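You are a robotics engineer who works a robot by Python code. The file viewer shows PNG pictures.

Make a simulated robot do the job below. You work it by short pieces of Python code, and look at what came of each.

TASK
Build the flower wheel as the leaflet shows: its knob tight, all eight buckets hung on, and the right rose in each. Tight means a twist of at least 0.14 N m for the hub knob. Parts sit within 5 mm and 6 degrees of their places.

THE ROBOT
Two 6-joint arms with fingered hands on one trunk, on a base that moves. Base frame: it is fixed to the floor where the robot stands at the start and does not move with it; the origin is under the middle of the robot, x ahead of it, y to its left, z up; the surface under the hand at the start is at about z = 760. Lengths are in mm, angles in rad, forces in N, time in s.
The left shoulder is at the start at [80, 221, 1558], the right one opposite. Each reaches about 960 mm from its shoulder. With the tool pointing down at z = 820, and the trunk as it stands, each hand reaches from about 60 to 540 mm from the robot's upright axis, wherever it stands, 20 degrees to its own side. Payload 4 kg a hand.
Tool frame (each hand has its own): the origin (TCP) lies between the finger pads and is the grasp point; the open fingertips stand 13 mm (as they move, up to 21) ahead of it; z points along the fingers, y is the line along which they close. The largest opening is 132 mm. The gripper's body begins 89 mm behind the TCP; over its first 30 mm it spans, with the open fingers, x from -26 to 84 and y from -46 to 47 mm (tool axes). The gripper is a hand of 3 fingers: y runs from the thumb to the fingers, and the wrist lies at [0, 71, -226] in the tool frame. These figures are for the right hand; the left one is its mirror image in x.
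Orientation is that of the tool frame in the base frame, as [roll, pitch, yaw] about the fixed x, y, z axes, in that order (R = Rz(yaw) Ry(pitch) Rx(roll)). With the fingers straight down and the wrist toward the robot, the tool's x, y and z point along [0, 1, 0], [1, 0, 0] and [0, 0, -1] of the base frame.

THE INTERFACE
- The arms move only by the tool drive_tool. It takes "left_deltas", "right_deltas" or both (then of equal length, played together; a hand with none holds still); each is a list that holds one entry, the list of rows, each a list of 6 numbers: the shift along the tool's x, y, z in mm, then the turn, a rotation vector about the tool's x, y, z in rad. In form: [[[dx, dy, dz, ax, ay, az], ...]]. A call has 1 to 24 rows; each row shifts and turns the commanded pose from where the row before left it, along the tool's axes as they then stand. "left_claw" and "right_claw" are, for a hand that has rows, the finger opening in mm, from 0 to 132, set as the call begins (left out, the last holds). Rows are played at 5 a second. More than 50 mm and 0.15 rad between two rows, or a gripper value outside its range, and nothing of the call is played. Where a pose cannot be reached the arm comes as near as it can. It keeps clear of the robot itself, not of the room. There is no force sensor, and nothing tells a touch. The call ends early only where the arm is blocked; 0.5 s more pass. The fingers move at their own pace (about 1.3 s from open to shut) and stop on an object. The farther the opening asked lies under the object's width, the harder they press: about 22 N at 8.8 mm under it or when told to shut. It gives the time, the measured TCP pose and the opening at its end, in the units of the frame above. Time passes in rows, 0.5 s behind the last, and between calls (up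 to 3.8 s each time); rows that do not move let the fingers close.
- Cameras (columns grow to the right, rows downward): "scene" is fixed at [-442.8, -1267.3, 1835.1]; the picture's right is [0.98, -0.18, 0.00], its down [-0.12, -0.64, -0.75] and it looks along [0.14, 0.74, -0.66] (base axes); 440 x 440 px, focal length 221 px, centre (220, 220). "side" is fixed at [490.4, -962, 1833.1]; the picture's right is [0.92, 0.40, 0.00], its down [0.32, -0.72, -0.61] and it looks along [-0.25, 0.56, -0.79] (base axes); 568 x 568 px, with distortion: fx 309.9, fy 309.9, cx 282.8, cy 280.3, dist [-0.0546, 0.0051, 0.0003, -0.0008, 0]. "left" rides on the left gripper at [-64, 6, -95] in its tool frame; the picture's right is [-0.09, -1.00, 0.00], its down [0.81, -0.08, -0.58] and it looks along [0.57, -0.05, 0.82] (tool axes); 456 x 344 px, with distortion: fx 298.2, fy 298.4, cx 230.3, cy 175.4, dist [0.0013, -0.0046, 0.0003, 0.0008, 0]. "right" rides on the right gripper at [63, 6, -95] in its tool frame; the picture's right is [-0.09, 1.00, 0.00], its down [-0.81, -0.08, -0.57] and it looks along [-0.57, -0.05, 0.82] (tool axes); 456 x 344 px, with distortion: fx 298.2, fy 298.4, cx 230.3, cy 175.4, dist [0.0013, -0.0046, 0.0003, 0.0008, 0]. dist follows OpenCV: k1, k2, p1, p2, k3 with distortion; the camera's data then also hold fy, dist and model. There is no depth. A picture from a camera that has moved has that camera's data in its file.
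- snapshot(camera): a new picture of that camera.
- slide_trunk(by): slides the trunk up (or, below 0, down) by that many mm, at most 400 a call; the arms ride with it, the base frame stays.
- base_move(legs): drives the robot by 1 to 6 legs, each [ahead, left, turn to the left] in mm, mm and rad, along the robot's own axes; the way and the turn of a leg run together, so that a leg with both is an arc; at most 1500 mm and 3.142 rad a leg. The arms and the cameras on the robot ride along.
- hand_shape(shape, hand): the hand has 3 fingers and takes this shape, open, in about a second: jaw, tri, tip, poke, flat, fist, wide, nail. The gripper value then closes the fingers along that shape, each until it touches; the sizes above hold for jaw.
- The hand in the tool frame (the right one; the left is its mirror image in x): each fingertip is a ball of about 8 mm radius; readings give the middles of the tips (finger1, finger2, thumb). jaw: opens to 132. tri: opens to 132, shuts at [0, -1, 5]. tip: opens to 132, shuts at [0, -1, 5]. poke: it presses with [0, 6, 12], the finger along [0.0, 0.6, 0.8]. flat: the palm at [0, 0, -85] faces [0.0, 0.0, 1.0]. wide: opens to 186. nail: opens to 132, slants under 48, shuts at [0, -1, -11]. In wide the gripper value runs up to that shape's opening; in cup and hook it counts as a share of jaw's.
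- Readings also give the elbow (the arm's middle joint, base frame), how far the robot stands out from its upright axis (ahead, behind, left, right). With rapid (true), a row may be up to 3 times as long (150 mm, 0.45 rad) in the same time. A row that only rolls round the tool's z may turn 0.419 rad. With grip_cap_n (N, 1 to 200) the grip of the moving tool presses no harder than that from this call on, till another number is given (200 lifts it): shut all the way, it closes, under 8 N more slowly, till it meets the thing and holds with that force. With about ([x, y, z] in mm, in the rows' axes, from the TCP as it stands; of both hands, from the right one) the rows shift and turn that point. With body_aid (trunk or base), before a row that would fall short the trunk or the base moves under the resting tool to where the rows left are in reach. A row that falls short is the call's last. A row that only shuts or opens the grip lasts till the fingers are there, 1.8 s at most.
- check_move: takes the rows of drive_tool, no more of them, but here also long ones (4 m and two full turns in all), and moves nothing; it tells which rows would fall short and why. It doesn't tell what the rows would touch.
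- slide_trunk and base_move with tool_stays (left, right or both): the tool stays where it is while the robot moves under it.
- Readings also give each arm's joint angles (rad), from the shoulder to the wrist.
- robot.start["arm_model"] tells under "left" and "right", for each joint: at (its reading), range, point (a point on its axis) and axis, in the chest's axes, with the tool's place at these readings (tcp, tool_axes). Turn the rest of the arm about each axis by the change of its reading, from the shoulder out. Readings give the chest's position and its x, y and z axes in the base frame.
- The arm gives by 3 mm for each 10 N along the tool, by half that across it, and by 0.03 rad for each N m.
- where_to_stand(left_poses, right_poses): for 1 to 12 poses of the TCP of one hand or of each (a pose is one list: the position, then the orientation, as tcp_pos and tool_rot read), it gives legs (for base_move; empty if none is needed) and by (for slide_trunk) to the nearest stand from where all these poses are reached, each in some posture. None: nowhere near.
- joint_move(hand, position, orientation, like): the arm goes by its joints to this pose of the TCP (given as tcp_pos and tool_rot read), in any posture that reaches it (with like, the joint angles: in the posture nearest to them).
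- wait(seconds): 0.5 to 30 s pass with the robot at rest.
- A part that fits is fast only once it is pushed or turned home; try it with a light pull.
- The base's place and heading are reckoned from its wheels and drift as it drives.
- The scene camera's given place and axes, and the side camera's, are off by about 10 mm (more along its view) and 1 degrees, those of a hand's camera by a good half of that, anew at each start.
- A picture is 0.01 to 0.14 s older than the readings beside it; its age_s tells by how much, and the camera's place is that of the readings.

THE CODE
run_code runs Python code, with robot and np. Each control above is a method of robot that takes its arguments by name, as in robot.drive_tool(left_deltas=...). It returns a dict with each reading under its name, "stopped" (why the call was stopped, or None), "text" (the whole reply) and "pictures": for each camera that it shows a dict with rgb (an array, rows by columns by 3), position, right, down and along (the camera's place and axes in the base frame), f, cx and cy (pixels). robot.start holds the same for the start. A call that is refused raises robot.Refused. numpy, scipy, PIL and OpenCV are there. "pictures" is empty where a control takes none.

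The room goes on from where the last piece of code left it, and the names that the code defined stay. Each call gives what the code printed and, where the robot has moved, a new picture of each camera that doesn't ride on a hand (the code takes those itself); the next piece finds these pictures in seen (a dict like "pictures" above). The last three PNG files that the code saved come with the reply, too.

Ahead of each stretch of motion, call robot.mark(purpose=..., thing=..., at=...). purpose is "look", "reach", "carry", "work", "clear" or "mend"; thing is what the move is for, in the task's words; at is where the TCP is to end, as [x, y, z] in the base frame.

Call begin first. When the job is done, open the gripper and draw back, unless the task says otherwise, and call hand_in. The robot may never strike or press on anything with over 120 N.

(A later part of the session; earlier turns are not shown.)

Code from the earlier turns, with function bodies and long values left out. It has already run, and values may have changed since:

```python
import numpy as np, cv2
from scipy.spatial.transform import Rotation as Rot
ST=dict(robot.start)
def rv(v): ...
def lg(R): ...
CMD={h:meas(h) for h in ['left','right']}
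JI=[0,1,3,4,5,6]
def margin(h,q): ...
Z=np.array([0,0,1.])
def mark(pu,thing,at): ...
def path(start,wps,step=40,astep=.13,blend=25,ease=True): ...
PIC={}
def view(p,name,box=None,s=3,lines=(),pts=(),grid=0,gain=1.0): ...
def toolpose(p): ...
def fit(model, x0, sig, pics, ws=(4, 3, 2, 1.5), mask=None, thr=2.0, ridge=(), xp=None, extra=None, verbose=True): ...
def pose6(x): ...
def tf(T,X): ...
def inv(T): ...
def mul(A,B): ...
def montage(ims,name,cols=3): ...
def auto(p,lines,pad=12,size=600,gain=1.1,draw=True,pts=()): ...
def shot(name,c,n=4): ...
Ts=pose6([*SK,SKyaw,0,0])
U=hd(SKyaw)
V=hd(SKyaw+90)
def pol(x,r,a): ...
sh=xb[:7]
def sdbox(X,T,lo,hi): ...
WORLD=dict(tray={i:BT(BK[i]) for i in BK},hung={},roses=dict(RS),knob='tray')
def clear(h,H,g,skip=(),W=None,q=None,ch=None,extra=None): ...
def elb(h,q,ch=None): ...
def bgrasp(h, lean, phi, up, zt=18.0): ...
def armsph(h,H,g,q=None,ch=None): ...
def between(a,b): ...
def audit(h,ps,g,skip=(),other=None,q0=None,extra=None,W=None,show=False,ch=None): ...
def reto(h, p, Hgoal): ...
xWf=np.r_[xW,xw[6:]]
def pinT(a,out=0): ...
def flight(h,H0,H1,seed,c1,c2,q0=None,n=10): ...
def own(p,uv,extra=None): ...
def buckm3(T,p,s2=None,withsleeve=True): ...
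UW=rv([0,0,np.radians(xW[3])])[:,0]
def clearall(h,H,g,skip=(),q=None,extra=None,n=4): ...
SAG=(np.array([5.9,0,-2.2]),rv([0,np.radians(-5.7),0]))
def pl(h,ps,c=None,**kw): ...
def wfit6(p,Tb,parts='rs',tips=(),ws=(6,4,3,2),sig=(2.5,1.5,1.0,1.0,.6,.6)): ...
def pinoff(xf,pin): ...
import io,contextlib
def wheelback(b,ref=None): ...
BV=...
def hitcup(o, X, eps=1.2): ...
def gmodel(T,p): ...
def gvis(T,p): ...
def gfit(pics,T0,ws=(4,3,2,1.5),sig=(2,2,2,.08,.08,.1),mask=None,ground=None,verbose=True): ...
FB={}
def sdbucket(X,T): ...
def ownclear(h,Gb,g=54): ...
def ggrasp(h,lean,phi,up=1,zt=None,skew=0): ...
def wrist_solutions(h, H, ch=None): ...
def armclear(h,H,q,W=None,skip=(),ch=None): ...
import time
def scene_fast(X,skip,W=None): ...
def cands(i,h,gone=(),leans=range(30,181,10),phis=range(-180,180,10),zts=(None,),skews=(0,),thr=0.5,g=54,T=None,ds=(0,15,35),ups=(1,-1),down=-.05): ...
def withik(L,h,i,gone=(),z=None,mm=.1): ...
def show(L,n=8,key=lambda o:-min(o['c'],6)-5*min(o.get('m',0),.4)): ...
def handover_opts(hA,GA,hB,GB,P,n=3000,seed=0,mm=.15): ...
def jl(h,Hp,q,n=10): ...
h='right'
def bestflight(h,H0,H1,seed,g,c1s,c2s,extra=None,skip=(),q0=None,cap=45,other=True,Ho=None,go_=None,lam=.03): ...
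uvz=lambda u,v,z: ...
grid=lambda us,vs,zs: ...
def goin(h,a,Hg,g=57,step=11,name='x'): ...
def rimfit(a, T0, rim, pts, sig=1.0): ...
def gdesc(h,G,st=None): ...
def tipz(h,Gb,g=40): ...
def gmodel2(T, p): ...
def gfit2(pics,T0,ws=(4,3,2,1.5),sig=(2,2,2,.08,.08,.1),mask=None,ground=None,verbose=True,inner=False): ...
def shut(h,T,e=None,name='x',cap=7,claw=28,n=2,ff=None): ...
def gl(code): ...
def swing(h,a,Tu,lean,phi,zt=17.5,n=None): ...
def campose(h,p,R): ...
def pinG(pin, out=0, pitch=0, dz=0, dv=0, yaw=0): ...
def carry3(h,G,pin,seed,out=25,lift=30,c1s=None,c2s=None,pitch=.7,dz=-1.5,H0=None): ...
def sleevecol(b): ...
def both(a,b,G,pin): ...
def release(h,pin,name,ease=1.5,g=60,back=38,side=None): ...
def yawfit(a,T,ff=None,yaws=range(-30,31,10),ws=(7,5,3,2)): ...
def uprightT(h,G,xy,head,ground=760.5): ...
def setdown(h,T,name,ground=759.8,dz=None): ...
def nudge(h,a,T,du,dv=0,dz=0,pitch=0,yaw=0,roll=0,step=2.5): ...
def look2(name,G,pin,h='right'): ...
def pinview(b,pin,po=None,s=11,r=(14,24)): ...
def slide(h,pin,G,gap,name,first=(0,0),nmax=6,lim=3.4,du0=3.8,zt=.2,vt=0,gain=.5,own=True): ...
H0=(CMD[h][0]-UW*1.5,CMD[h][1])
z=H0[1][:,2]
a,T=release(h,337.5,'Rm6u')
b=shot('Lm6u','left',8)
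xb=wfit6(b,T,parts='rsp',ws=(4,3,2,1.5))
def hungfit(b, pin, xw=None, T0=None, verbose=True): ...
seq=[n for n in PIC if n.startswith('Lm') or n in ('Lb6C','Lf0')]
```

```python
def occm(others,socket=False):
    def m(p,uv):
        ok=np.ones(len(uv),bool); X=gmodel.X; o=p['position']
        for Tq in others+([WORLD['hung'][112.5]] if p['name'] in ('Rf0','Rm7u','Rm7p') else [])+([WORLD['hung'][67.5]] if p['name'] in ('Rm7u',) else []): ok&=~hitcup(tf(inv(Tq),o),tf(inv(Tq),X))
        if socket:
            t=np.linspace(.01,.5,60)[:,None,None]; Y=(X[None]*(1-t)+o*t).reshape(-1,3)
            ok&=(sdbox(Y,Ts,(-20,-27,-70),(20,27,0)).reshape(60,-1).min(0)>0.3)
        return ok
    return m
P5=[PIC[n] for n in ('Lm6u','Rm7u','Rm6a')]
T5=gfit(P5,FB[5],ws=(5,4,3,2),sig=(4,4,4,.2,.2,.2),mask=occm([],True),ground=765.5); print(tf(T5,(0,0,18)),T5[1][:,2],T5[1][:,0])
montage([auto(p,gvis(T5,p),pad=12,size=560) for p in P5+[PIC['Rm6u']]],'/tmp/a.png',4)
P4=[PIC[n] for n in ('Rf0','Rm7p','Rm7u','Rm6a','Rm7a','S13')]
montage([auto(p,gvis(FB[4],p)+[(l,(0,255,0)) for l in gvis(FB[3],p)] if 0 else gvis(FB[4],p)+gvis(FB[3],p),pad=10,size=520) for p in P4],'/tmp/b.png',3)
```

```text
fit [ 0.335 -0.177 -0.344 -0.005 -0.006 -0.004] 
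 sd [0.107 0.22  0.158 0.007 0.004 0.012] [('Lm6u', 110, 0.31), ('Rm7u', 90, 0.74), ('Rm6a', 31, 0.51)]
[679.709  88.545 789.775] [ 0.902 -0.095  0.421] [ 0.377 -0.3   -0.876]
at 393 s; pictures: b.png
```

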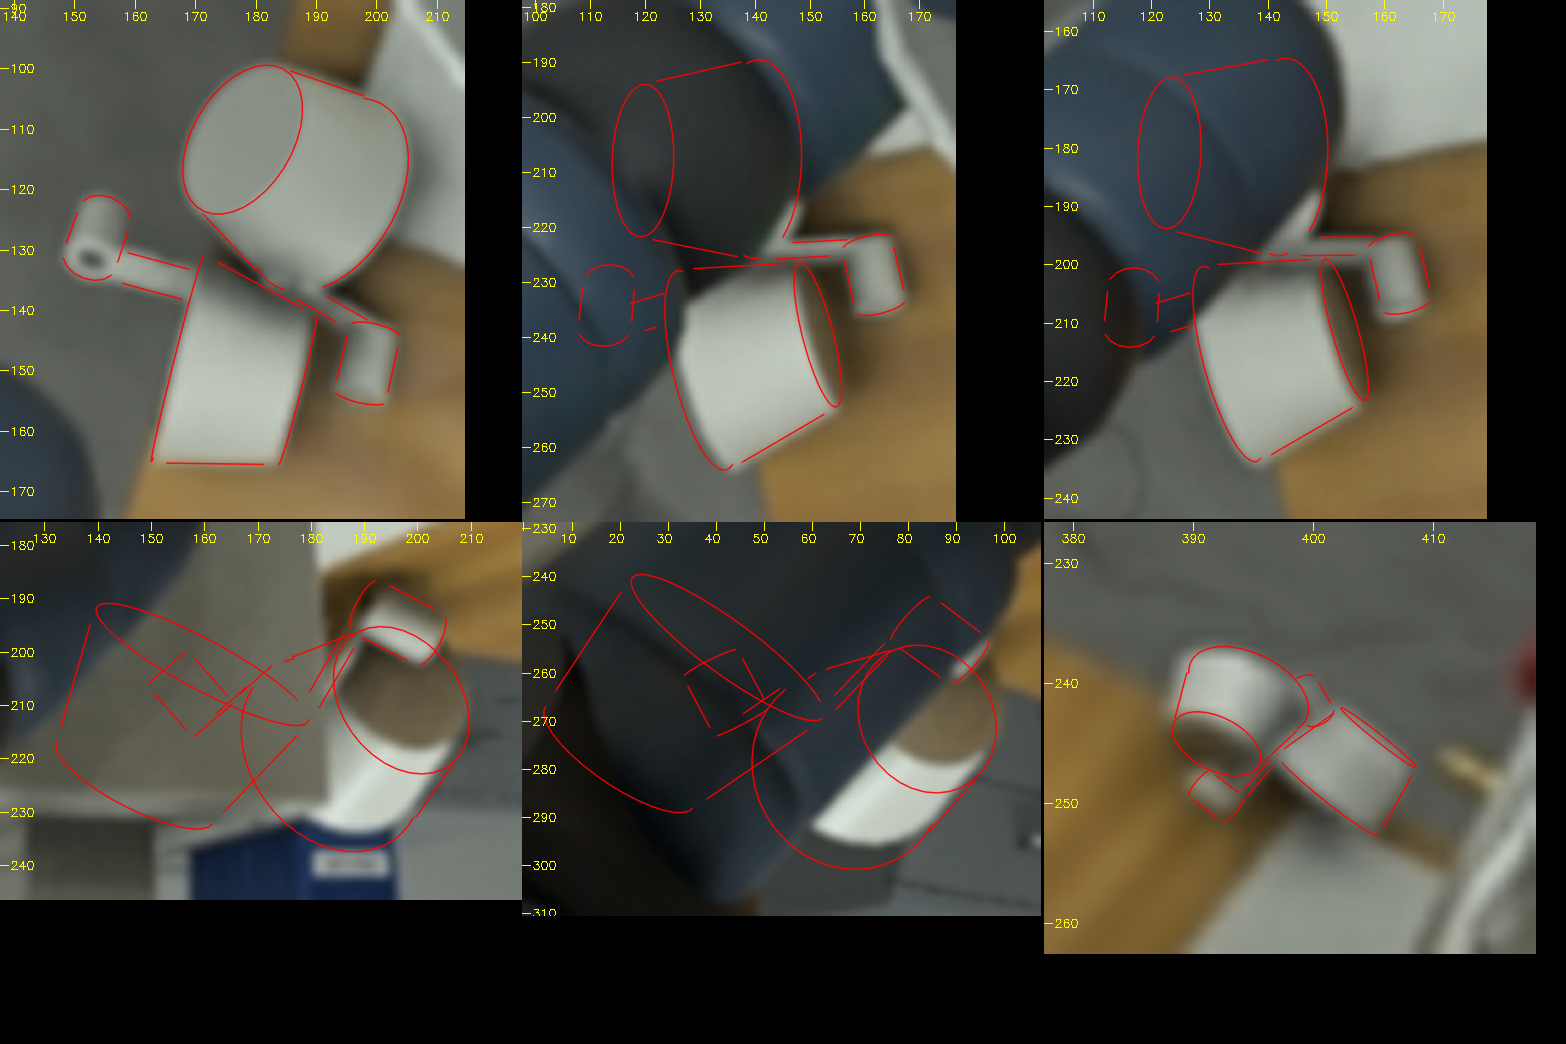

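```python
FB[5]=T5; WORLD['tray'][5]=T5
P3=[PIC[n] for n in ('Rf0','Rm7p','Rm7u','Rm6a','Rm7a')]
T3=gfit(P3,(FB[3][0]-Z*3,FB[3][1]),ws=(6,4,3,2),sig=(4,4,4,.1,.1,.1),mask=occm([FB[4]],True)); print(tf(T3,(0,0,18)),T3[1][:,2],T3[1][:,0],tf(T3,BV)[:,2].min(),tf(T3,(18.4,0,0))@V)
T4=gfit([PIC[n] for n in ('Rf0','Rm7p','Rm7u','Rm6a')],FB[4],ws=(5,4,3,2),sig=(4,4,4,.1,.1,.1),mask=occm([T3],True)); print(tf(T4,(0,0,18)),T4[1][:,2],T4[1][:,0],tf(T4,BV)[:,2].min())
FB[3]=WORLD['tray'][3]=T3; FB[4]=WORLD['tray'][4]=T4
print('gap',sdbucket(tf(T4,BV),T3).min(),sdbucket(tf(T3,BV),T4).min())
montage([auto(p,gvis(FB[4],p)+gvis(FB[3],p),pad=10,size=520) for p in P3[:4]],'/tmp/b.png',4)
L=cands(4,'left',leans=(145,155,165,175),phis=range(-180,180,10),zts=(13,),thr=2,g=54)
K_=[o for o in withik(L,'left',4) if o['q'][5]<0]; show(K_,40,key=lambda o:(o['up'],o['lean'],o['phi']))
```

```text
fit [-1.125  1.722 -1.514  0.021  0.    -0.018] 
 sd [0.128 0.139 0.181 0.007 0.005 0.014] [('Rf0', 105, 0.25), ('Rm7p', 50, 0.41), ('Rm7u', 58, 0.62), ('Rm6a', 62, 0.31), ('Rm7a', 16, 0.17)]
[567.357 204.192 783.264] [0.204 0.949 0.242] [ 0.648  0.054 -0.759] 756.4179785775857 335.4433309486797
fit [ 0.154 -0.769  3.713 -0.01   0.013 -0.031] 
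 sd [0.135 0.212 0.385 0.015 0.007 0.021] [('Rf0', 108, 0.3), ('Rm7p', 31, 0.39), ('Rm7u', 39, 0.91), ('Rm6a', 27, 0.78)]
[616.125 187.814 789.671] [-0.373 -0.527 -0.764] [-0.913  0.063  0.402] 764.8082910503379
gap 2.516659449255916 1.210989064135489
    {'up': -1, 'lean': 145, 'phi': -150, 'zt': 13, 'sk': 0, 'c': 3.0, 'k': 'table', 'm': 0.12} hd -75 pitch 43 [ 0.34  0.58  0.63  1.32 -1.89  0.78]
    {'up': -1, 'lean': 155, 'phi': -160, 'zt': 13, 'sk': 0, 'c': 4.0, 'k': 'b3', 'm': 0.16} hd -86 pitch 51 [ 0.3   0.62  0.65  1.25 -1.85  1.05]
    {'up': -1, 'lean': 165, 'phi': -170, 'zt': 13, 'sk': 0, 'c': 4.4, 'k': 'b3', 'm': 0.21} hd -102 pitch 55 [ 0.27  0.74  0.46  1.18 -1.8   1.21]
    {'up': -1, 'lean': 165, 'phi': 50, 'zt': 13, 'sk': 0, 'c': 4.7, 'k': 'table', 'm': 0.49} hd -149 pitch 50 [ 0.02  0.79  0.6  -0.07 -1.42 -2.51]
    {'up': -1, 'lean': 165, 'phi': 60, 'zt': 13, 'sk': 0, 'c': 4.1, 'k': 'table', 'm': 0.34} hd -149 pitch 53 [ 0.02  0.7   0.77  0.   -1.41 -2.66]
    {'up': -1, 'lean': 165, 'phi': 70, 'zt': 13, 'sk': 0, 'c': 3.8, 'k': 'b3', 'm': 0.19} hd -148 pitch 56 [ 0.03  0.64  0.9   0.08 -1.39 -2.81]
    {'up': -1, 'lean': 175, 'phi': 20, 'zt': 13, 'sk': 0, 'c': 9.0, 'k': 'table', 'm': 0.29} hd -132 pitch 48 [ 0.04  0.91  0.33 -0.13 -1.49 -2.01]
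    {'up': -1, 'lean': 175, 'phi': 30, 'zt': 13, 'sk': 0, 'c': 7.6, 'k': 'table', 'm': 0.49} hd -133 pitch 49 [ 0.05  0.78  0.6  -0.09 -1.52 -2.17]
    {'up': -1, 'lean': 175, 'phi': 40, 'zt': 13, 'sk': 0, 'c': 6.1, 'k': 'table', 'm': 0.52} hd -133 pitch 50 [ 0.06  0.71  0.74 -0.03 -1.49 -2.32]
    {'up': -1, 'lean': 175, 'phi': 50, 'zt': 13, 'sk': 0, 'c': 4.7, 'k': 'table', 'm': 0.53} hd -133 pitch 51 [ 0.07  0.66  0.83  0.04 -1.45 -2.47]
    {'up': -1, 'lean': 175, 'phi': 60, 'zt': 13, 'sk': 0, 'c': 4.1, 'k': 'table', 'm': 0.38} hd -133 pitch 51 [ 0.08  0.62  0.91  0.12 -1.4  -2.62]
    {'up': -1, 'lean': 175, 'phi': 70, 'zt': 13, 'sk': 0, 'c': 2.6, 'k': 'b3', 'm': 0.21} hd -132 pitch 52 [ 0.1   0.59  0.96  0.22 -1.36 -2.79]
    {'up': 1, 'lean': 145, 'phi': -180, 'zt': 13, 'sk': 0, 'c': 4.3, 'k': 'b3', 'm': 0.35} hd -65 pitch 59 [ 0.03  0.33  1.4  -0.19 -1.66 -1.36]
    {'up': 1, 'lean': 145, 'phi': -170, 'zt': 13, 'sk': 0, 'c': 6.5, 'k': 'b3', 'm': 0.47} hd -68 pitch 53 [ 0.08  0.29  1.43 -0.1  -1.54 -1.51]
    {'up': 1, 'lean': 145, 'phi': -160, 'zt': 13, 'sk': 0, 'c': 9.0, 'k': 'table', 'm': 0.58} hd -71 pitch 48 [ 0.12  0.27  1.43  0.02 -1.43 -1.68]
    {'up': 1, 'lean': 145, 'phi': -150, 'zt': 13, 'sk': 0, 'c': 7.6, 'k': 'table', 'm': 0.68} hd -75 pitch 43 [ 0.17  0.26  1.4   0.15 -1.33 -1.86]
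    {'up': 1, 'lean': 145, 'phi': -140, 'zt': 13, 'sk': 0, 'c': 6.1, 'k': 'table', 'm': 0.76} hd -79 pitch 38 [ 0.22  0.27  1.35  0.3  -1.25 -2.06]
    {'up': 1, 'lean': 145, 'phi': -130, 'zt': 13, 'sk': 0, 'c': 4.7, 'k': 'table', 'm': 0.72} hd -83 pitch 34 [ 0.26  0.3   1.26  0.47 -1.19 -2.29]
    {'up': 1, 'lean': 145, 'phi': 160, 'zt': 13, 'sk': 0, 'c': 3.3, 'k': 'b3', 'm': 0.12} hd -63 pitch 70 [-0.04  0.43  1.27 -0.31 -1.89 -1.09]
    {'up': 1, 'lean': 145, 'phi': 170, 'zt': 13, 'sk': 0, 'c': 4.8, 'k': 'b3', 'm': 0.23} hd -63 pitch 65 [-0.    0.37  1.35 -0.26 -1.78 -1.23]
    {'up': 1, 'lean': 155, 'phi': -180, 'zt': 13, 'sk': 0, 'c': 6.5, 'k': 'b3', 'm': 0.27} hd -85 pitch 60 [ 0.05  0.44  1.23 -0.17 -1.73 -1.48]
    {'up': 1, 'lean': 155, 'phi': -170, 'zt': 13, 'sk': 0, 'c': 9.5, 'k': 'b3', 'm': 0.37} hd -85 pitch 55 [ 0.08  0.41  1.27 -0.09 -1.63 -1.62]
    {'up': 1, 'lean': 155, 'phi': -160, 'zt': 13, 'sk': 0, 'c': 9.0, 'k': 'table', 'm': 0.47} hd -86 pitch 51 [ 0.11  0.38  1.29 -0.01 -1.53 -1.78]
    {'up': 1, 'lean': 155, 'phi': -150, 'zt': 13, 'sk': 0, 'c': 7.6, 'k': 'table', 'm': 0.57} hd -87 pitch 47 [ 0.15  0.37  1.28  0.1  -1.44 -1.94]
    {'up': 1, 'lean': 155, 'phi': -140, 'zt': 13, 'sk': 0, 'c': 6.1, 'k': 'table', 'm': 0.65} hd -90 pitch 43 [ 0.18  0.37  1.26  0.22 -1.36 -2.12]
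    {'up': 1, 'lean': 155, 'phi': -130, 'zt': 13, 'sk': 0, 'c': 4.7, 'k': 'table', 'm': 0.68} hd -93 pitch 40 [ 0.22  0.38  1.2   0.36 -1.29 -2.32]
    {'up': 1, 'lean': 155, 'phi': 170, 'zt': 13, 'sk': 0, 'c': 5.4, 'k': 'b3', 'm': 0.18} hd -86 pitch 64 [ 0.02  0.49  1.16 -0.22 -1.83 -1.34]
    {'up': 1, 'lean': 165, 'phi': -180, 'zt': 13, 'sk': 0, 'c': 8.0, 'k': 'b3', 'm': 0.24} hd -103 pitch 57 [ 0.05  0.58  1.   -0.16 -1.77 -1.58]
    {'up': 1, 'lean': 165, 'phi': -170, 'zt': 13, 'sk': 0, 'c': 10.2, 'k': 'table', 'm': 0.32} hd -102 pitch 55 [ 0.07  0.54  1.06 -0.11 -1.69 -1.72]
    {'up': 1, 'lean': 165, 'phi': -160, 'zt': 13, 'sk': 0, 'c': 9.0, 'k': 'table', 'm': 0.41} hd -102 pitch 52 [ 0.09  0.51  1.1  -0.04 -1.6  -1.87]
    {'up': 1, 'lean': 165, 'phi': -150, 'zt': 13, 'sk': 0, 'c': 7.6, 'k': 'table', 'm': 0.49} hd -102 pitch 50 [ 0.12  0.48  1.13  0.04 -1.52 -2.02]
    {'up': 1, 'lean': 165, 'phi': -140, 'zt': 13, 'sk': 0, 'c': 6.1, 'k': 'table', 'm': 0.57} hd -103 pitch 47 [ 0.14  0.47  1.13  0.14 -1.44 -2.19]
    {'up': 1, 'lean': 165, 'phi': -130, 'zt': 13, 'sk': 0, 'c': 4.7, 'k': 'table', 'm': 0.64} hd -104 pitch 45 [ 0.17  0.47  1.11  0.25 -1.37 -2.36]
    {'up': 1, 'lean': 165, 'phi': -120, 'zt': 13, 'sk': 0, 'c': 4.1, 'k': 'table', 'm': 0.45} hd -106 pitch 43 [ 0.19  0.47  1.08  0.37 -1.32 -2.55]
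    {'up': 1, 'lean': 165, 'phi': 170, 'zt': 13, 'sk': 0, 'c': 6.1, 'k': 'b3', 'm': 0.16} hd -105 pitch 60 [ 0.04  0.63  0.91 -0.19 -1.84 -1.43]
    {'up': 1, 'lean': 175, 'phi': -180, 'zt': 13, 'sk': 0, 'c': 9.4, 'k': 'b3', 'm': 0.28} hd -119 pitch 53 [ 0.05  0.77  0.63 -0.16 -1.73 -1.66]
    {'up': 1, 'lean': 175, 'phi': -170, 'zt': 13, 'sk': 0, 'c': 10.2, 'k': 'table', 'm': 0.33} hd -118 pitch 52 [ 0.06  0.7   0.76 -0.13 -1.68 -1.81]
    {'up': 1, 'lean': 175, 'phi': -160, 'zt': 13, 'sk': 0, 'c': 9.0, 'k': 'table', 'm': 0.39} hd -118 pitch 51 [ 0.07  0.65  0.85 -0.08 -1.62 -1.95]
    {'up': 1, 'lean': 175, 'phi': -150, 'zt': 13, 'sk': 0, 'c': 7.6, 'k': 'table', 'm': 0.45} hd -118 pitch 50 [ 0.08  0.61  0.92 -0.02 -1.55 -2.1 ]
    {'up': 1, 'lean': 175, 'phi': -140, 'zt': 13, 'sk': 0, 'c': 6.1, 'k': 'table', 'm': 0.52} hd -118 pitch 49 [ 0.1   0.58  0.97  0.06 -1.49 -2.25]
at 393 s; pictures: none, as the robot has not moved
```

```python
def hclear(hA,GA,hB,GB,gA=40):
    SA=armsph(hA,GA,gA)
    return round(between(SA,armsph(hB,GB,41)),1),round(min(between(SA,armsph(hB,(GB[0]-GB[1][:,2]*d,GB[1]),57)) for d in (0,5,10,20,35)),1),round(min(between(armsph(hA,(GA[0]-GA[1][:,2]*d,GA[1]),56),armsph(hB,GB,41)) for d in (0,5,10,20)),1)
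for lean in (150,160,170):
    for ph in (-140,-130,-120):
        GA=ggrasp('left',lean,ph,1,15.5); H=mul(FB[4],GA)
        print(lean,ph,tipz('left',GA),[hclear('left',GA,'right',bgrasp('right',35,pb,1,17.5)) for pb in (-15,-25)],clearall('left',H,54,skip=('b4',),n=2),round(ownclear('left',GA,54),1))
def hopt(hA,GA,hB,GB,qAs,qBs,Ps,n=1500,seed=0,top=5,mm=.22):
    rg=np.random.default_rng(seed); out=[]; wt=np.array([1.5,1.5,0,1.5,1,1,1]); sA=-1 if hA=='left' else 1
    def ev(Pc,R):
        T=(np.array(Pc,float)-R@[0,0,15],R); HA=mul(T,GA); HB=mul(T,GB); best=None
        if HA[1][1,2]*sA<.1 or HB[1][1,2]*sA>.1: return None
        for qa in wrist_solutions(hA,HA):
            if qa[5]>-.3 or margin(hA,qa)<mm or qa[1]<-.28 or elb(hA,qa)<20: continue
            for qb in wrist_solutions(hB,HB):
                if qb[5]>-.3 or margin(hB,qb)<mm or qb[1]<-.25 or elb(hB,qb)<20: continue
                if min(clear(hA,HA,56,q=qa)[0],clear(hB,HB,58,q=qb)[0])<50: continue
                c=sum(np.linalg.norm((qa-q)*wt) for q in qAs)+sum(np.linalg.norm((qb-q)*wt) for q in qBs)
                if best is None or c<best[0]: best=(c,T,qa,qb)
        return best
    for R in Rot.random(n,random_state=rg).as_matrix():
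        o=ev(Ps[rg.integers(len(Ps))],R)
        if o: out.append(o)
    out.sort(key=lambda o:o[0]); res=[]
    for o in out[:top]:
        for _ in range(60):
            o2=ev(Ps[rg.integers(len(Ps))],rv(rg.normal(size=3)*.15)@o[1][1])
            if o2 and o2[0]<o[0]: o=o2
        res.append(o); print(round(o[0],2),tf(o[1],(0,0,15)).round(),o[1][1][:,2].round(2),o[1][1][:,0].round(2),o[2][JI].round(2),o[3][JI].round(2))
    return sorted(res,key=lambda o:o[0])
GA=ggrasp('left',160,-130,1,15.5); GB=bgrasp('right',35,-22,1,17.5)
qpk=[q for q in wrist_solutions('left',mul(FB[4],GA)) if q[5]<0][0]; qh=[q for q in wrist_solutions('right',mul(pinT(292.5,50),GB)) if q[5]<0][0]; print(qpk.round(2),qh.round(2))
t0=time.time(); HO=hopt('left',GA,'right',GB,[qpk,np.array(ST['left_joint angles'])],[np.array(ST['right_joint angles']),qh],[(460,30,900),(460,30,980),(470,70,930),(460,0,1050)],n=900); print(time.time()-t0)
```

```text
150 -140 [ 9.5 21.5 15.5] [(np.float64(0.5), np.float64(3.6), np.float64(3.7)), (np.float64(3.1), np.float64(7.0), np.float64(7.2))] [('table', 3.7, [-0.0, -35.0, 4.0]), ('b3', 16.1, [-12.0, 35.0, 4.0])] 6.4
150 -130 [ 9.5 21.5 15.5] [(np.float64(3.1), np.float64(7.0), np.float64(7.2)), (np.float64(6.5), np.float64(11.1), np.float64(11.2))] [('table', 2.3, [-0.0, -35.0, 4.0]), ('b3', 11.0, [-12.0, 35.0, 4.0])] 2.4
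150 -120 [ 9.5 21.5 15.5] [(np.float64(6.5), np.float64(11.1), np.float64(11.2)), (np.float64(10.3), np.float64(15.4), np.float64(15.5))] [('table', 1.8, [-0.0, -35.0, 4.0]), ('b3', 5.4, [-12.0, 35.0, 4.0])] 0.1
160 -140 [11.4 19.6 15.5] [(np.float64(-1.6), np.float64(1.6), np.float64(2.1)), (np.float64(1.2), np.float64(5.2), np.float64(5.6))] [('table', 3.7, [-0.0, -35.0, 4.0]), ('b3', 16.6, [-12.0, 35.0, 4.0])] 6.1
160 -130 [11.4 19.6 15.5] [(np.float64(1.2), np.float64(5.2), np.float64(5.6)), (np.float64(4.8), np.float64(9.4), np.float64(9.8))] [('table', 2.3, [-0.0, -35.0, 4.0]), ('b3', 11.1, [-12.0, 35.0, 4.0])] 2.3
160 -120 [11.4 19.6 15.5] [(np.float64(4.8), np.float64(9.4), np.float64(9.8)), (np.float64(8.7), np.float64(13.8), np.float64(14.2))] [('table', 1.8, [-0.0, -35.0, 4.0]), ('b3', 5.4, [-12.0, 35.0, 4.0])] 0.5
170 -140 [13.4 17.6 15.5] [(np.float64(-3.6), np.float64(-0.2), np.float64(0.5)), (np.float64(-0.6), np.float64(3.5), np.float64(4.2))] [('table', 3.7, [-0.0, -35.0, 4.0]), ('b3', 17.1, [-12.0, 35.0, 4.0])] 6.2
170 -130 [13.4 17.6 15.5] [(np.float64(-0.6), np.float64(3.5), np.float64(4.2)), (np.float64(3.2), np.float64(7.9), np.float64(8.5))] [('table', 2.3, [-0.0, -35.0, 4.0]), ('b3', 11.5, [-12.0, 35.0, 4.0])] 2.7
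170 -120 [13.4 17.6 15.5] [(np.float64(3.2), np.float64(7.9), np.float64(8.5)), (np.float64(7.4), np.float64(12.6), np.float64(13.1))] [('table', 1.8, [-0.0, -35.0, 4.0]), ('b3', 5.9, [-12.0, 35.0, 4.0])] 1.2
[ 0.19  0.42  0.    1.16  0.31 -1.33 -2.34] [-0.65  0.11  0.    1.67 -0.32 -0.95  2.73]
11.43 [460.  30. 980.] [ 0.21 -0.59 -0.78] [ 0.54  0.73 -0.41] [ 0.02  0.13  1.94  1.42 -1.71  2.22] [-0.1  -0.11  1.52  2.26 -0.97  2.56]
12.72 [460.  30. 980.] [-0.73 -0.66  0.18] [-0.65  0.75  0.1 ] [ 0.06  0.25  1.25  1.41 -1.75 -2.29] [-0.04 -0.1   1.89  1.1  -1.7  -0.8 ]
7.007959604263306
at 393 s; pictures: none, as the robot has not moved
```

```python
GA=ggrasp('left',150,-135,1,14.5); GB=bgrasp('right',35,-24,1,17.5); print(hclear('left',GA,'right',GB))
qpk=[q for q in wrist_solutions('left',mul(FB[4],GA)) if q[5]<0][0]; qh=[q for q in wrist_solutions('right',mul(pinT(292.5,50),GB)) if q[5]<0][0]; print(qpk.round(2),qh.round(2))
Ps=[(x,y,z) for x in (470,510) for y in (-30,40,110) for z in (900,980,1060) if np.array([x,y,0])@U<475]
t0=time.time(); HO=hopt('left',GA,'right',GB,[qpk,np.array(ST['left_joint angles'])],[np.array(ST['right_joint angles']),qh],Ps,n=5000,top=10); print(time.time()-t0)
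```

```text
(np.float64(5.2), np.float64(9.2), np.float64(9.3))
[ 0.22  0.33  0.    1.27  0.34 -1.27 -2.19] [-0.66  0.12  0.    1.66 -0.36 -0.96  2.77]
9.3 [ 470.  -30. 1060.] [ 0.58 -0.59  0.56] [ 0.74  0.67 -0.06] [-0.09 -0.05  1.71  2.19 -1.66  0.6 ] [ 0.07  0.17  2.05  1.58 -1.67  2.22]
9.26 [ 470.   40. 1060.] [ 0.6  -0.79 -0.14] [ 0.69  0.6  -0.4 ] [ 0.15  0.02  1.92  1.98 -1.6   1.72] [-0.05  0.09  1.89  1.64 -1.22  2.71]
8.87 [ 470.   40. 1060.] [ 0.51 -0.86  0.02] [ 0.81  0.47 -0.36] [ 0.14  0.08  1.76  2.12 -1.75  1.57] [-0.06  0.02  2.05  1.49 -1.14  2.67]
12.55 [ 470.  110. 1060.] [-0.69 -0.72 -0.04] [-0.71  0.69 -0.12] [ 0.27  0.2   1.56  1.48 -1.78 -2.18] [-0.24  0.02  1.96  1.04 -1.55 -0.85]
13.47 [ 470.  110. 1060.] [-0.68 -0.69 -0.26] [-0.53  0.7  -0.48] [ 0.23  0.29  1.45  1.63 -1.77 -2.61] [-0.28 -0.04  2.06  0.82 -1.33 -1.13]
13.1 [ 470.   40. 1060.] [-0.59 -0.8  -0.12] [-0.8   0.59 -0.03] [ 0.14  0.09  1.79  1.31 -1.57 -2.04] [-0.04  0.06  1.82  1.26 -1.76 -1.04]
13.04 [470. 110. 980.] [-0.58 -0.81 -0.04] [-0.81  0.58  0.11] [ 0.31  0.1   1.55  1.28 -1.7  -2.15] [-0.22  0.08  1.56  1.26 -1.58 -1.09]
15.84 [ 470.  110. 1060.] [-0.23 -0.94 -0.27] [ 0.07  0.26 -0.96] [ 0.21  0.29  1.35  2.14 -1.74  2.76] [-0.33  0.03  2.18  0.48 -1.22 -1.88]
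16.28 [ 470.   40. 1060.] [-0.12 -0.99  0.04] [ 0.21 -0.06 -0.98] [ 0.01  0.27  1.21  2.45 -1.7   2.37] [-0.24  0.11  2.29  0.39 -1.51 -2.17]
16.01 [ 470.  110. 1060.] [-0.03 -0.97 -0.22] [ 0.15  0.21 -0.97] [ 0.24  0.21  1.44  2.2  -1.66  2.59] [-0.31  0.1   2.12  0.6  -1.26 -2.13]
34.79852271080017
at 393 s; pictures: none, as the robot has not moved
```

```python
def hlocal(hA,GA,hB,GB,qAs,qBs,Ps,R0,it=250,mm=.22,seed=1,cmin=40):
    rg=np.random.default_rng(seed); wt=np.array([1.5,1.5,0,1.5,1,1,1]); res=[]
    def ev(Pc,R):
        T=(np.array(Pc,float)-R@[0,0,15],R); HA=mul(T,GA); HB=mul(T,GB); best=None
        for qa in wrist_solutions(hA,HA):
            for qb in wrist_solutions(hB,HB):
                if qa[5]>0 or qb[5]>0: continue
                pen=sum(max(0,x) for x in (mm-margin(hA,qa),mm-margin(hB,qb),-.25-qa[1],-.25-qb[1],(20-elb(hA,qa))/100,(20-elb(hB,qb))/100,(cmin-clear(hA,HA,56,q=qa)[0])/100,(cmin-clear(hB,HB,58,q=qb)[0])/100))
                c=sum(np.linalg.norm((qa-q)*wt) for q in qAs)+sum(np.linalg.norm((qb-q)*wt) for q in qBs)+30*pen
                if best is None or c<best[0]: best=(c,T,qa,qb,pen)
        return best
    for Pc in Ps:
        o=ev(Pc,R0); 
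        for k in range(it):
            o2=ev(Pc,rv(rg.normal(size=3)*(.3 if o is None else .12))@(R0 if o is None else o[1][1]))
            if o2 and (o is None or o2[0]<o[0]): o=o2
        if o: res.append(o); print(round(o[0],2),round(o[4],2),Pc,o[1][1][:,2].round(2),o[1][1][:,0].round(2),o[2][JI].round(2),o[3][JI].round(2))
    return res
HL=hlocal('left',GA,'right',GB,[qpk,np.array(ST['left_joint angles'])],[np.array(ST['right_joint angles']),qh],[(470,40,900),(470,40,950),(490,60,950),(480,100,950),(480,60,1000)],HO[0][1][1],it=150)
hA='left'; Hg=mul(FB[4],GA); Hp=(Hg[0]-Hg[1][:,2]*50,Hg[1]); H0=CMD[hA]
c1,c2=bestflight(hA,H0,Hp,qpk,60,grid((-100,-40),(0,60),(-30,-80)),grid((-60,0),(30,90),(30,80)))
ps=path(H0,flight(hA,H0,Hp,qpk,c1,c2),step=38,astep=.142,blend=10); Q=audit(hA,ps,80,show=True)
```

```text
11.01 0.06 (470, 40, 900) [ 0.4  -0.88 -0.24] [ 0.55  0.45 -0.7 ] [ 0.14  0.12  1.25  2.03 -1.79  1.62] [-0.06 -0.01  1.61  1.51 -1.09  2.72]
8.53 0 (470, 40, 950) [ 0.67 -0.72  0.18] [ 0.66  0.47 -0.58] [ 0.11 -0.02  1.37  2.31 -1.78  1.15] [-0.11  0.13  1.78  1.31 -1.38  2.61]
8.82 0.0 (490, 60, 950) [ 0.73 -0.65  0.21] [ 0.68  0.65 -0.33] [ 0.18 -0.03  1.47  2.14 -1.79  0.97] [-0.12  0.19  1.6   1.56 -1.42  2.24]
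8.94 0.0 (480, 100, 950) [ 0.72 -0.7  -0.01] [ 0.63  0.66 -0.4 ] [ 0.31 -0.03  1.58  2.05 -1.79  1.3 ] [-0.19  0.18  1.53  1.65 -1.28  2.35]
8.53 0 (480, 60, 1000) [ 0.58 -0.81  0.02] [ 0.69  0.48 -0.54] [ 0.19  0.04  1.56  2.18 -1.74  1.5 ] [-0.12  0.1   1.85  1.39 -1.22  2.74]
[(array([-40.,   0., -30.]), array([-0., 30., 80.]), np.float64(60.0), 255, np.float64(0.38)), (array([-40.,   0., -80.]), array([-0., 30., 80.]), np.float64(60.0), 255, np.float64(0.38))]
0 [ 606.  308. 1061.] [ 0.61  0.16  1.72  1.93 -1.39  1.51] 151 wheel 283 180
1 [ 603.  308. 1058.] [ 0.61  0.12  1.78  1.88 -1.39  1.4 ] 148 wheel 276 167
2 [ 601.  309. 1054.] [ 0.6   0.09  1.82  1.83 -1.38  1.28] 144 wheel 270 154
3 [ 599.  310. 1049.] [ 0.6   0.06  1.86  1.78 -1.38  1.16] 140 wheel 262 143
4 [ 597.  309. 1044.] [ 0.59  0.03  1.89  1.73 -1.38  1.03] 136 wheel 253 131
5 [ 596.  308. 1039.] [ 0.58 -0.    1.91  1.67 -1.38  0.91] 132 wheel 244 121
6 [ 595.  307. 1031.] [ 0.57 -0.03  1.92  1.62 -1.38  0.77] 128 wheel 236 112
7 [ 595.  305. 1021.] [ 0.55 -0.05  1.92  1.56 -1.38  0.63] 125 wheel 228 104
8 [ 594.  303. 1015.] [ 0.54 -0.07  1.92  1.5  -1.38  0.5 ] 124 wheel 222 98
9 [ 595.  301. 1011.] [ 0.53 -0.08  1.92  1.45 -1.38  0.36] 124 wheel 219 95
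10 [ 595.  299. 1002.] [ 0.52 -0.08  1.91  1.39 -1.38  0.23] 126 wheel 218 92
11 [596. 295. 992.] [ 0.51 -0.09  1.89  1.33 -1.38  0.09] 123 wheel 215 90
12 [597. 293. 983.] [ 0.51 -0.09  1.86  1.27 -1.38 -0.05] 118 wheel 215 91
13 [599. 289. 974.] [ 0.5  -0.08  1.84  1.22 -1.38 -0.18] 115 wheel 217 93
14 [600. 286. 964.] [ 0.5  -0.07  1.81  1.16 -1.38 -0.32] 111 b3 221 96
15 [601. 282. 954.] [ 0.5  -0.06  1.78  1.1  -1.38 -0.45] 98 b3 223 100
16 [603. 279. 945.] [ 0.49 -0.04  1.75  1.05 -1.38 -0.58] 87 b3 224 105
17 [605. 275. 935.] [ 0.49 -0.03  1.72  1.   -1.38 -0.71] 78 b3 228 112
18 [606. 271. 926.] [ 0.49 -0.01  1.69  0.94 -1.38 -0.84] 71 b3 232 119
19 [608. 267. 917.] [ 0.48  0.02  1.66  0.89 -1.38 -0.96] 67 b3 237 127
20 [610. 264. 907.] [ 0.48  0.04  1.63  0.84 -1.38 -1.08] 65 b3 237 136
21 [611. 261. 898.] [ 0.47  0.07  1.6   0.79 -1.38 -1.2 ] 60 b4 229 145
22 [612. 257. 890.] [ 0.46  0.1   1.57  0.74 -1.38 -1.32] 55 b4 221 155
23 [613. 254. 881.] [ 0.45  0.13  1.54  0.69 -1.38 -1.44] 52 b4 215 165
24 [614. 251. 873.] [ 0.44  0.16  1.51  0.64 -1.37 -1.55] 49 b4 211 175
25 [615. 247. 865.] [ 0.42  0.19  1.49  0.6  -1.37 -1.66] 46 b3 207 184
26 [615. 244. 857.] [ 0.4   0.22  1.46  0.55 -1.37 -1.77] 44 b3 205 194
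27 [616. 241. 849.] [ 0.38  0.25  1.43  0.5  -1.37 -1.88] 41 b3 205 203
28 [615. 239. 842.] [ 0.36  0.28  1.4   0.46 -1.37 -1.99] 40 b3 206 211
29 [615. 236. 835.] [ 0.33  0.31  1.38  0.41 -1.37 -2.09] 38 b3 206 219
30 [615. 234. 828.] [ 0.31  0.33  1.35  0.37 -1.37 -2.2 ] 33 b3 204 227
31 [615. 233. 826.] [ 0.29  0.34  1.34  0.35 -1.37 -2.24] 30 b3 204 230
left n 32 ikerr 0.000 margin 0.62 step 0.14 clear 30 b3 @31 hands 204 elbow 90 q [ 0.29  0.34  1.34  0.35 -1.37 -2.24]
at 393 s; pictures: none, as the robot has not moved
```

```python
h='left'; mark('mend','bucket',Hg[0]); pl(h,ps,54,grip_cap_n=18)
a=shot('Lm4a',h); T4=gfit([a],FB[4],ws=(10,7,5,3,2),sig=(4,4,4,.1,.1,.1),mask=occm([FB[3]])); T3=gfit([a],FB[3],ws=(10,7,5,3,2),sig=(4,4,4,.1,.1,.1),mask=occm([T4]))
for i,T_ in ((4,T4),(3,T3)): print(tf(T_,(0,0,18))-tf(FB[i],(0,0,18)),np.degrees(lg(T_[1]@FB[i][1].T)),tf(T_,BV)[:,2].min())
view(a,'/tmp/a.png',s=2.4,lines=gvis(T4,a)+[(l,(0,255,0)) for l in gvis(T3,a)+gvis(FB[5],a)])
```

```text
left t 400.7 pos [612.9 234.  827. ] err [-1.896  1.38   1.21 ] rot err [-0.004 -0.003  0.004] gap 53.7 q [ 0.3    0.332  0.     1.363  0.36  -1.381 -2.239]
Lm4a cam-tool minus cmd [-2.4 -1.1  1.8] [-3.  -2.   2.1]
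fit [-3.262  2.832 -4.216  0.019 -0.025  0.094] 
 sd [0.268 0.354 0.211 0.005 0.007 0.019] [('Lm4a', 71, 0.27)]
fit [ 0.172 -1.758 -1.268 -0.007 -0.041  0.032] 
 sd [0.137 0.233 0.143 0.005 0.007 0.008] [('Lm4a', 81, 0.33)]
[-3.262  2.832 -4.216] [-2.792 -3.973 -2.972] 759.0917700470237
[ 0.172 -1.758 -1.268] [1.864 0.974 2.155] 755.9138044535182
at 401 s; pictures: scene, side, a.png
```

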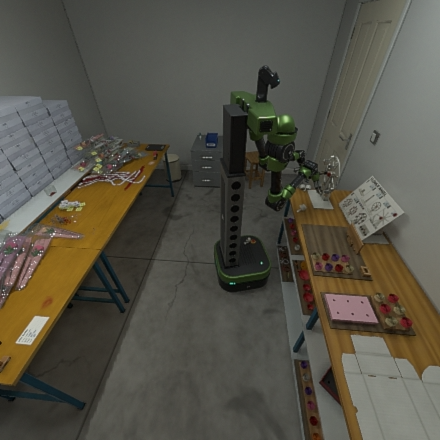

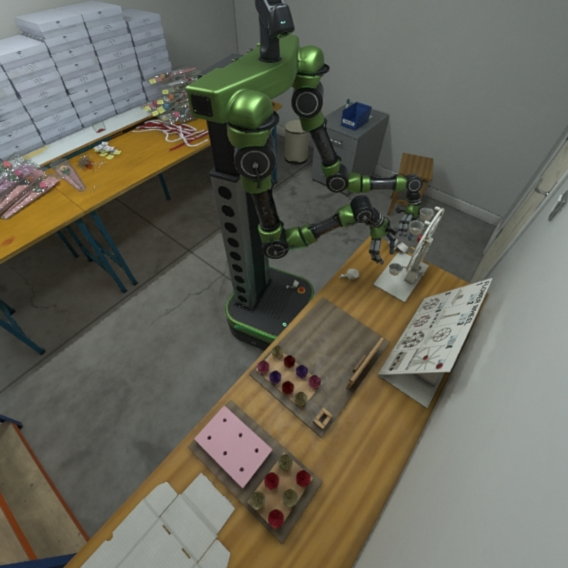

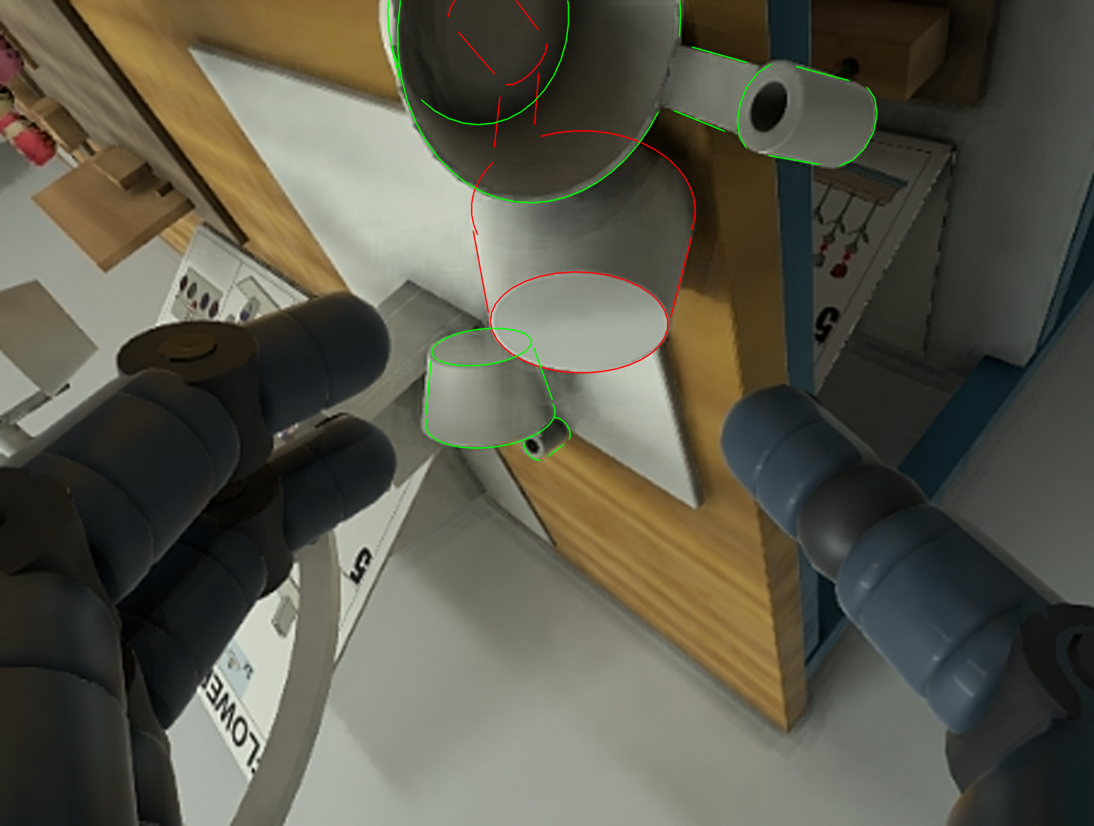

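```python
T4j=gfit([a,PIC['Rf0']],FB[4],ws=(10,7,5,3,2),sig=(4,4,4,.1,.1,.1),mask=occm([T3])); print(tf(T4j,(0,0,18)),T4j[1][:,2],T4j[1][:,0],tf(T4j,BV)[:,2].min())
T4=gfit([a],T4j,ws=(4,3,2),sig=(3,3,3,.1,.1,.005),mask=occm([T3])); print(tf(T4,(0,0,18)),T4[1][:,2],T4[1][:,0],tf(T4,BV)[:,2].min())
FB[3]=WORLD['tray'][3]=T3; FB[4]=WORLD['tray'][4]=T4
for lean,ph,zt in ((150,-135,14.5),(150,-140,14),(150,-145,14),(155,-140,13.5)):
    G_=ggrasp(h,lean,ph,1,zt); H=mul(T4,G_); print(lean,ph,zt,tipz(h,G_),clearall(h,H,54,skip=('b4',),n=3),hclear('left',G_,'right',GB))
for d in ((0,0,10),(5,0,5),(10,0,5),(10,0,15),(15,0,30),(5,0,20),(0,0,25)):
    Tn=(T4[0]+uvz(*d),T4[1]); print(d,round(min(sdbucket(tf(Tn,BV),T3).min(),sdbucket(tf(T3,BV),Tn).min()),1))
print('now',sdbucket(tf(T4,BV),T3).min(),sdbucket(tf(T3,BV),T4).min())
```

```text
fit [-1.333  0.826 -5.576  0.027 -0.044  0.09 ] 
 sd [0.111 0.142 0.133 0.005 0.005 0.016] [('Lm4a', 70, 0.45), ('Rf0', 108, 0.55)]
[614.792 188.64  784.095] [-0.329 -0.553 -0.766] [-0.94   0.114  0.321] 757.2933328435811
fit [-2.001  2.093  1.375 -0.008  0.02   0.   ] 
 sd [0.28  0.368 0.21  0.005 0.006 0.005] [('Lm4a', 71, 0.22)]
[612.791 190.733 785.471] [-0.348 -0.544 -0.764] [-0.934  0.126  0.336] 759.1476519367033
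150 -135 14.5 [ 8.5 20.5 14.5] [('table', 2.0, [-0.0, -35.0, 4.0]), ('b3', 4.9, [-12.0, 35.0, 4.0]), ('plate', 23.9, [-0.0, -35.0, 4.0])] (np.float64(5.2), np.float64(9.2), np.float64(9.3))
150 -140 14 [ 8. 20. 14.] [('table', 3.5, [-0.0, -35.0, 4.0]), ('b3', 7.9, [-12.0, 35.0, 4.0]), ('plate', 25.5, [-0.0, -35.0, 4.0])] (np.float64(4.0), np.float64(7.7), np.float64(7.8))
150 -145 14 [ 8. 20. 14.] [('table', 4.4, [-0.0, -35.0, 4.0]), ('b3', 10.7, [-12.0, 35.0, 4.0]), ('plate', 26.7, [-0.0, -35.0, 4.0])] (np.float64(2.7), np.float64(6.0), np.float64(6.1))
155 -140 13.5 [ 8.4 18.6 13.5] [('table', 3.9, [-0.0, -35.0, 4.0]), ('b3', 8.1, [-12.0, 35.0, 4.0]), ('plate', 25.9, [-0.0, -35.0, 4.0])] (np.float64(3.4), np.float64(7.0), np.float64(7.3))
(0, 0, 10) -1.9
(5, 0, 5) 0.1
(10, 0, 5) 4.7
(10, 0, 15) 1.9
(15, 0, 30) 5.2
(5, 0, 20) 0.2
(0, 0, 25) -1.8
now -2.14268944629313 -0.9851093900443342
at 401 s; pictures: none, as the robot has not moved
```

```python
GA=ggrasp(h,151,-140,1,14.5); Hg=mul(T4,GA)
H1=reto(h,a,Hg); H1=((H1[0]+Hg[0])/2,H1[1]); ps=path(CMD[h],[H1],step=10); print([clearall(h,H,54,n=2) for H in ps])
pl(h,ps,quiet=True); a=shot('Lm4b',h)
T4=gfit([a],T4,ws=(8,6,4,3,2),sig=(3,3,3,.08,.08,.005),mask=occm([T3])); gdesc(h,mul(inv(toolpose(a)),T4)); e=toolpose(a)[0]-mul(T4,GA)[0]; print('off',e,e@Hg[1])
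view(a,'/tmp/a.png',s=2,lines=gvis(T4,a)+[(l,(0,255,0)) for l in gvis(T3,a)])
```

```text
[[('b3', 21.5, [-12.0, 35.0, 4.0]), ('b4', 25.4, [-0.0, -35.0, 4.0])], [('b3', 15.6, [-12.0, 35.0, 4.0]), ('b4', 18.9, [-0.0, -35.0, 4.0])], [('b3', 11.6, [-12.0, 35.0, 4.0]), ('b4', 13.5, [-0.0, -35.0, 4.0])], [('b3', 10.1, [-12.0, 35.0, 4.0]), ('b4', 10.2, [-0.0, -35.0, 4.0])], [('b4', 7.3, [12.0, 35.0, 4.0]), ('b3', 8.8, [-12.0, 35.0, 4.0])], [('b4', 3.8, [-12.0, 35.0, 4.0]), ('table', 6.5, [-0.0, -35.0, 4.0])], [('b4', 2.4, [-12.0, 35.0, 4.0]), ('table', 3.5, [-0.0, -35.0, 4.0])]]
Lm4b cam-tool minus cmd [ 1.4 -1.3  3.1] [-3.1 -1.5 -2.6]
fit [ 2.215 -0.841  0.555 -0.002  0.007  0.001] 
 sd [0.235 0.239 0.091 0.003 0.004 0.005] [('Lm4b', 64, 0.28)]
lean 150.8 phi -140.1 skew 0.1 tips z [19.6  8.1 11.8] az [-34. -67. 130.] pen [-4.8 -8.  -6. ]
off [0.363 0.121 1.668] [ 1.03   0.804 -1.104]
at 402 s; pictures: scene, side, a.png
```

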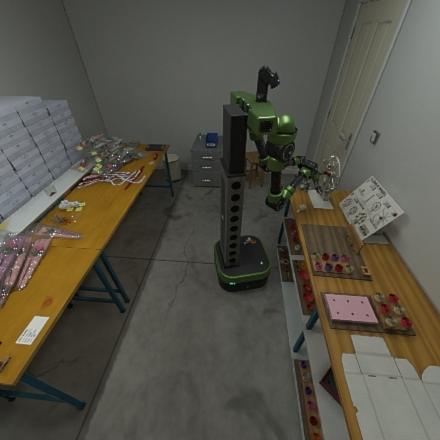

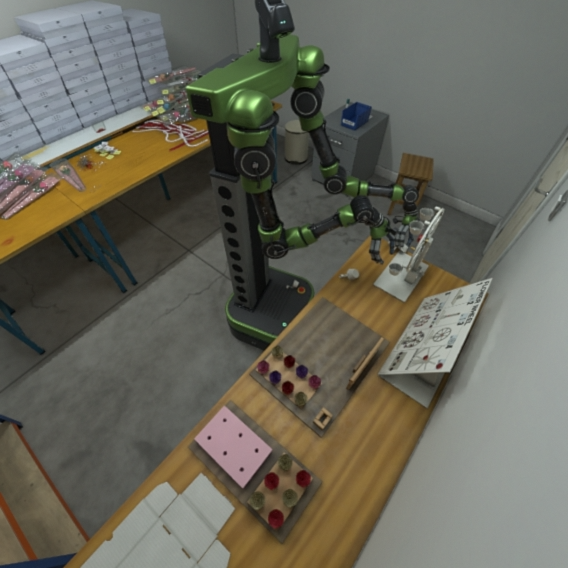

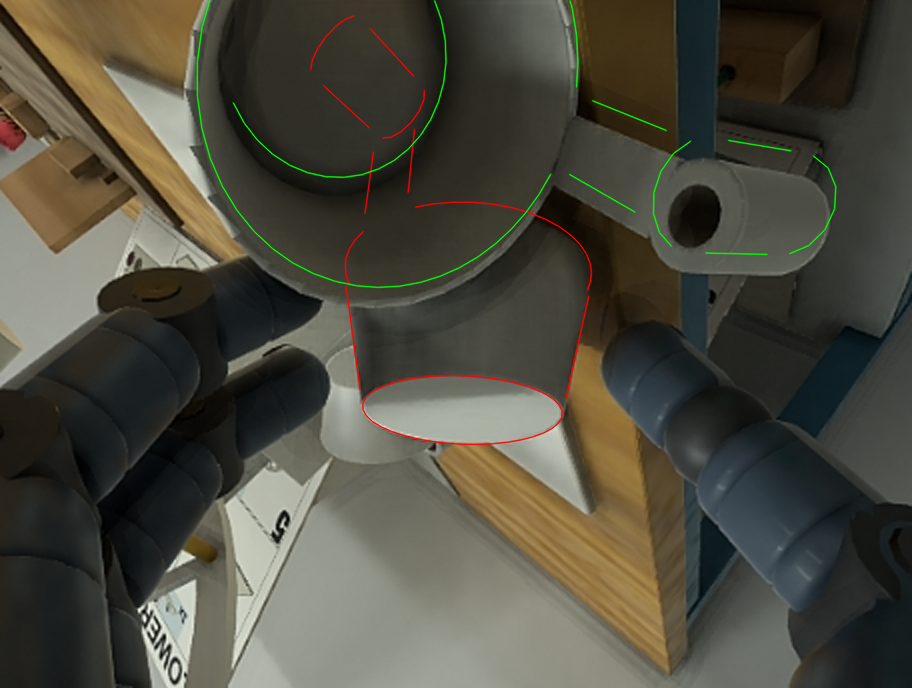

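```python
Hc=(CMD[h][0]-e*1.1,CMD[h][1]); pl(h,[Hc],quiet=True); pl(h,[Hc]*4,28,grip_cap_n=7)
a=shot('Lm4c',h)
T3=gfit2([a],T3,ws=(14,10,7,5,3,2),sig=(4,4,4,.1,.1,.1))
T=gfit([a],T4,ws=(10,7,5,3,2),sig=(3,3,3,.12,.12,.005),mask=occm([T3])); G=mul(inv(toolpose(a)),T); gdesc(h,G)
view(a,'/tmp/a.png',s=2,lines=gvis(T,a)+[(l,(0,255,0)) for l in gvis(T3,a)])
```

```text
left t 404.6 pos [614.8 200.  788.3] err [-0.215  2.858  0.736] rot err [-0.002 -0.003  0.002] gap 40.0 q [ 0.232  0.307  0.     1.286  0.349 -1.251 -2.211]
Lm4c cam-tool minus cmd [-0.   0.   1.5] [-0.7 -1.9  0.7]
fit [ 0.162  1.126  1.547 -0.018  0.001 -0.007] 
 sd [0.11  0.147 0.081 0.005 0.005 0.007] [('Lm4c', 79, 0.36)]
fit [ 0.365  2.523 -1.201  0.006 -0.002  0.001] 
 sd [0.302 0.295 0.11  0.004 0.004 0.005] [('Lm4c', 52, 0.32)]
lean 151.1 phi -140.9 skew 0.5 tips z [22.6 10.8 16.2] az [-28. -70. 128.] pen [ 1.4 -0.4  2.5]
at 405 s; pictures: scene, side, a.png
```

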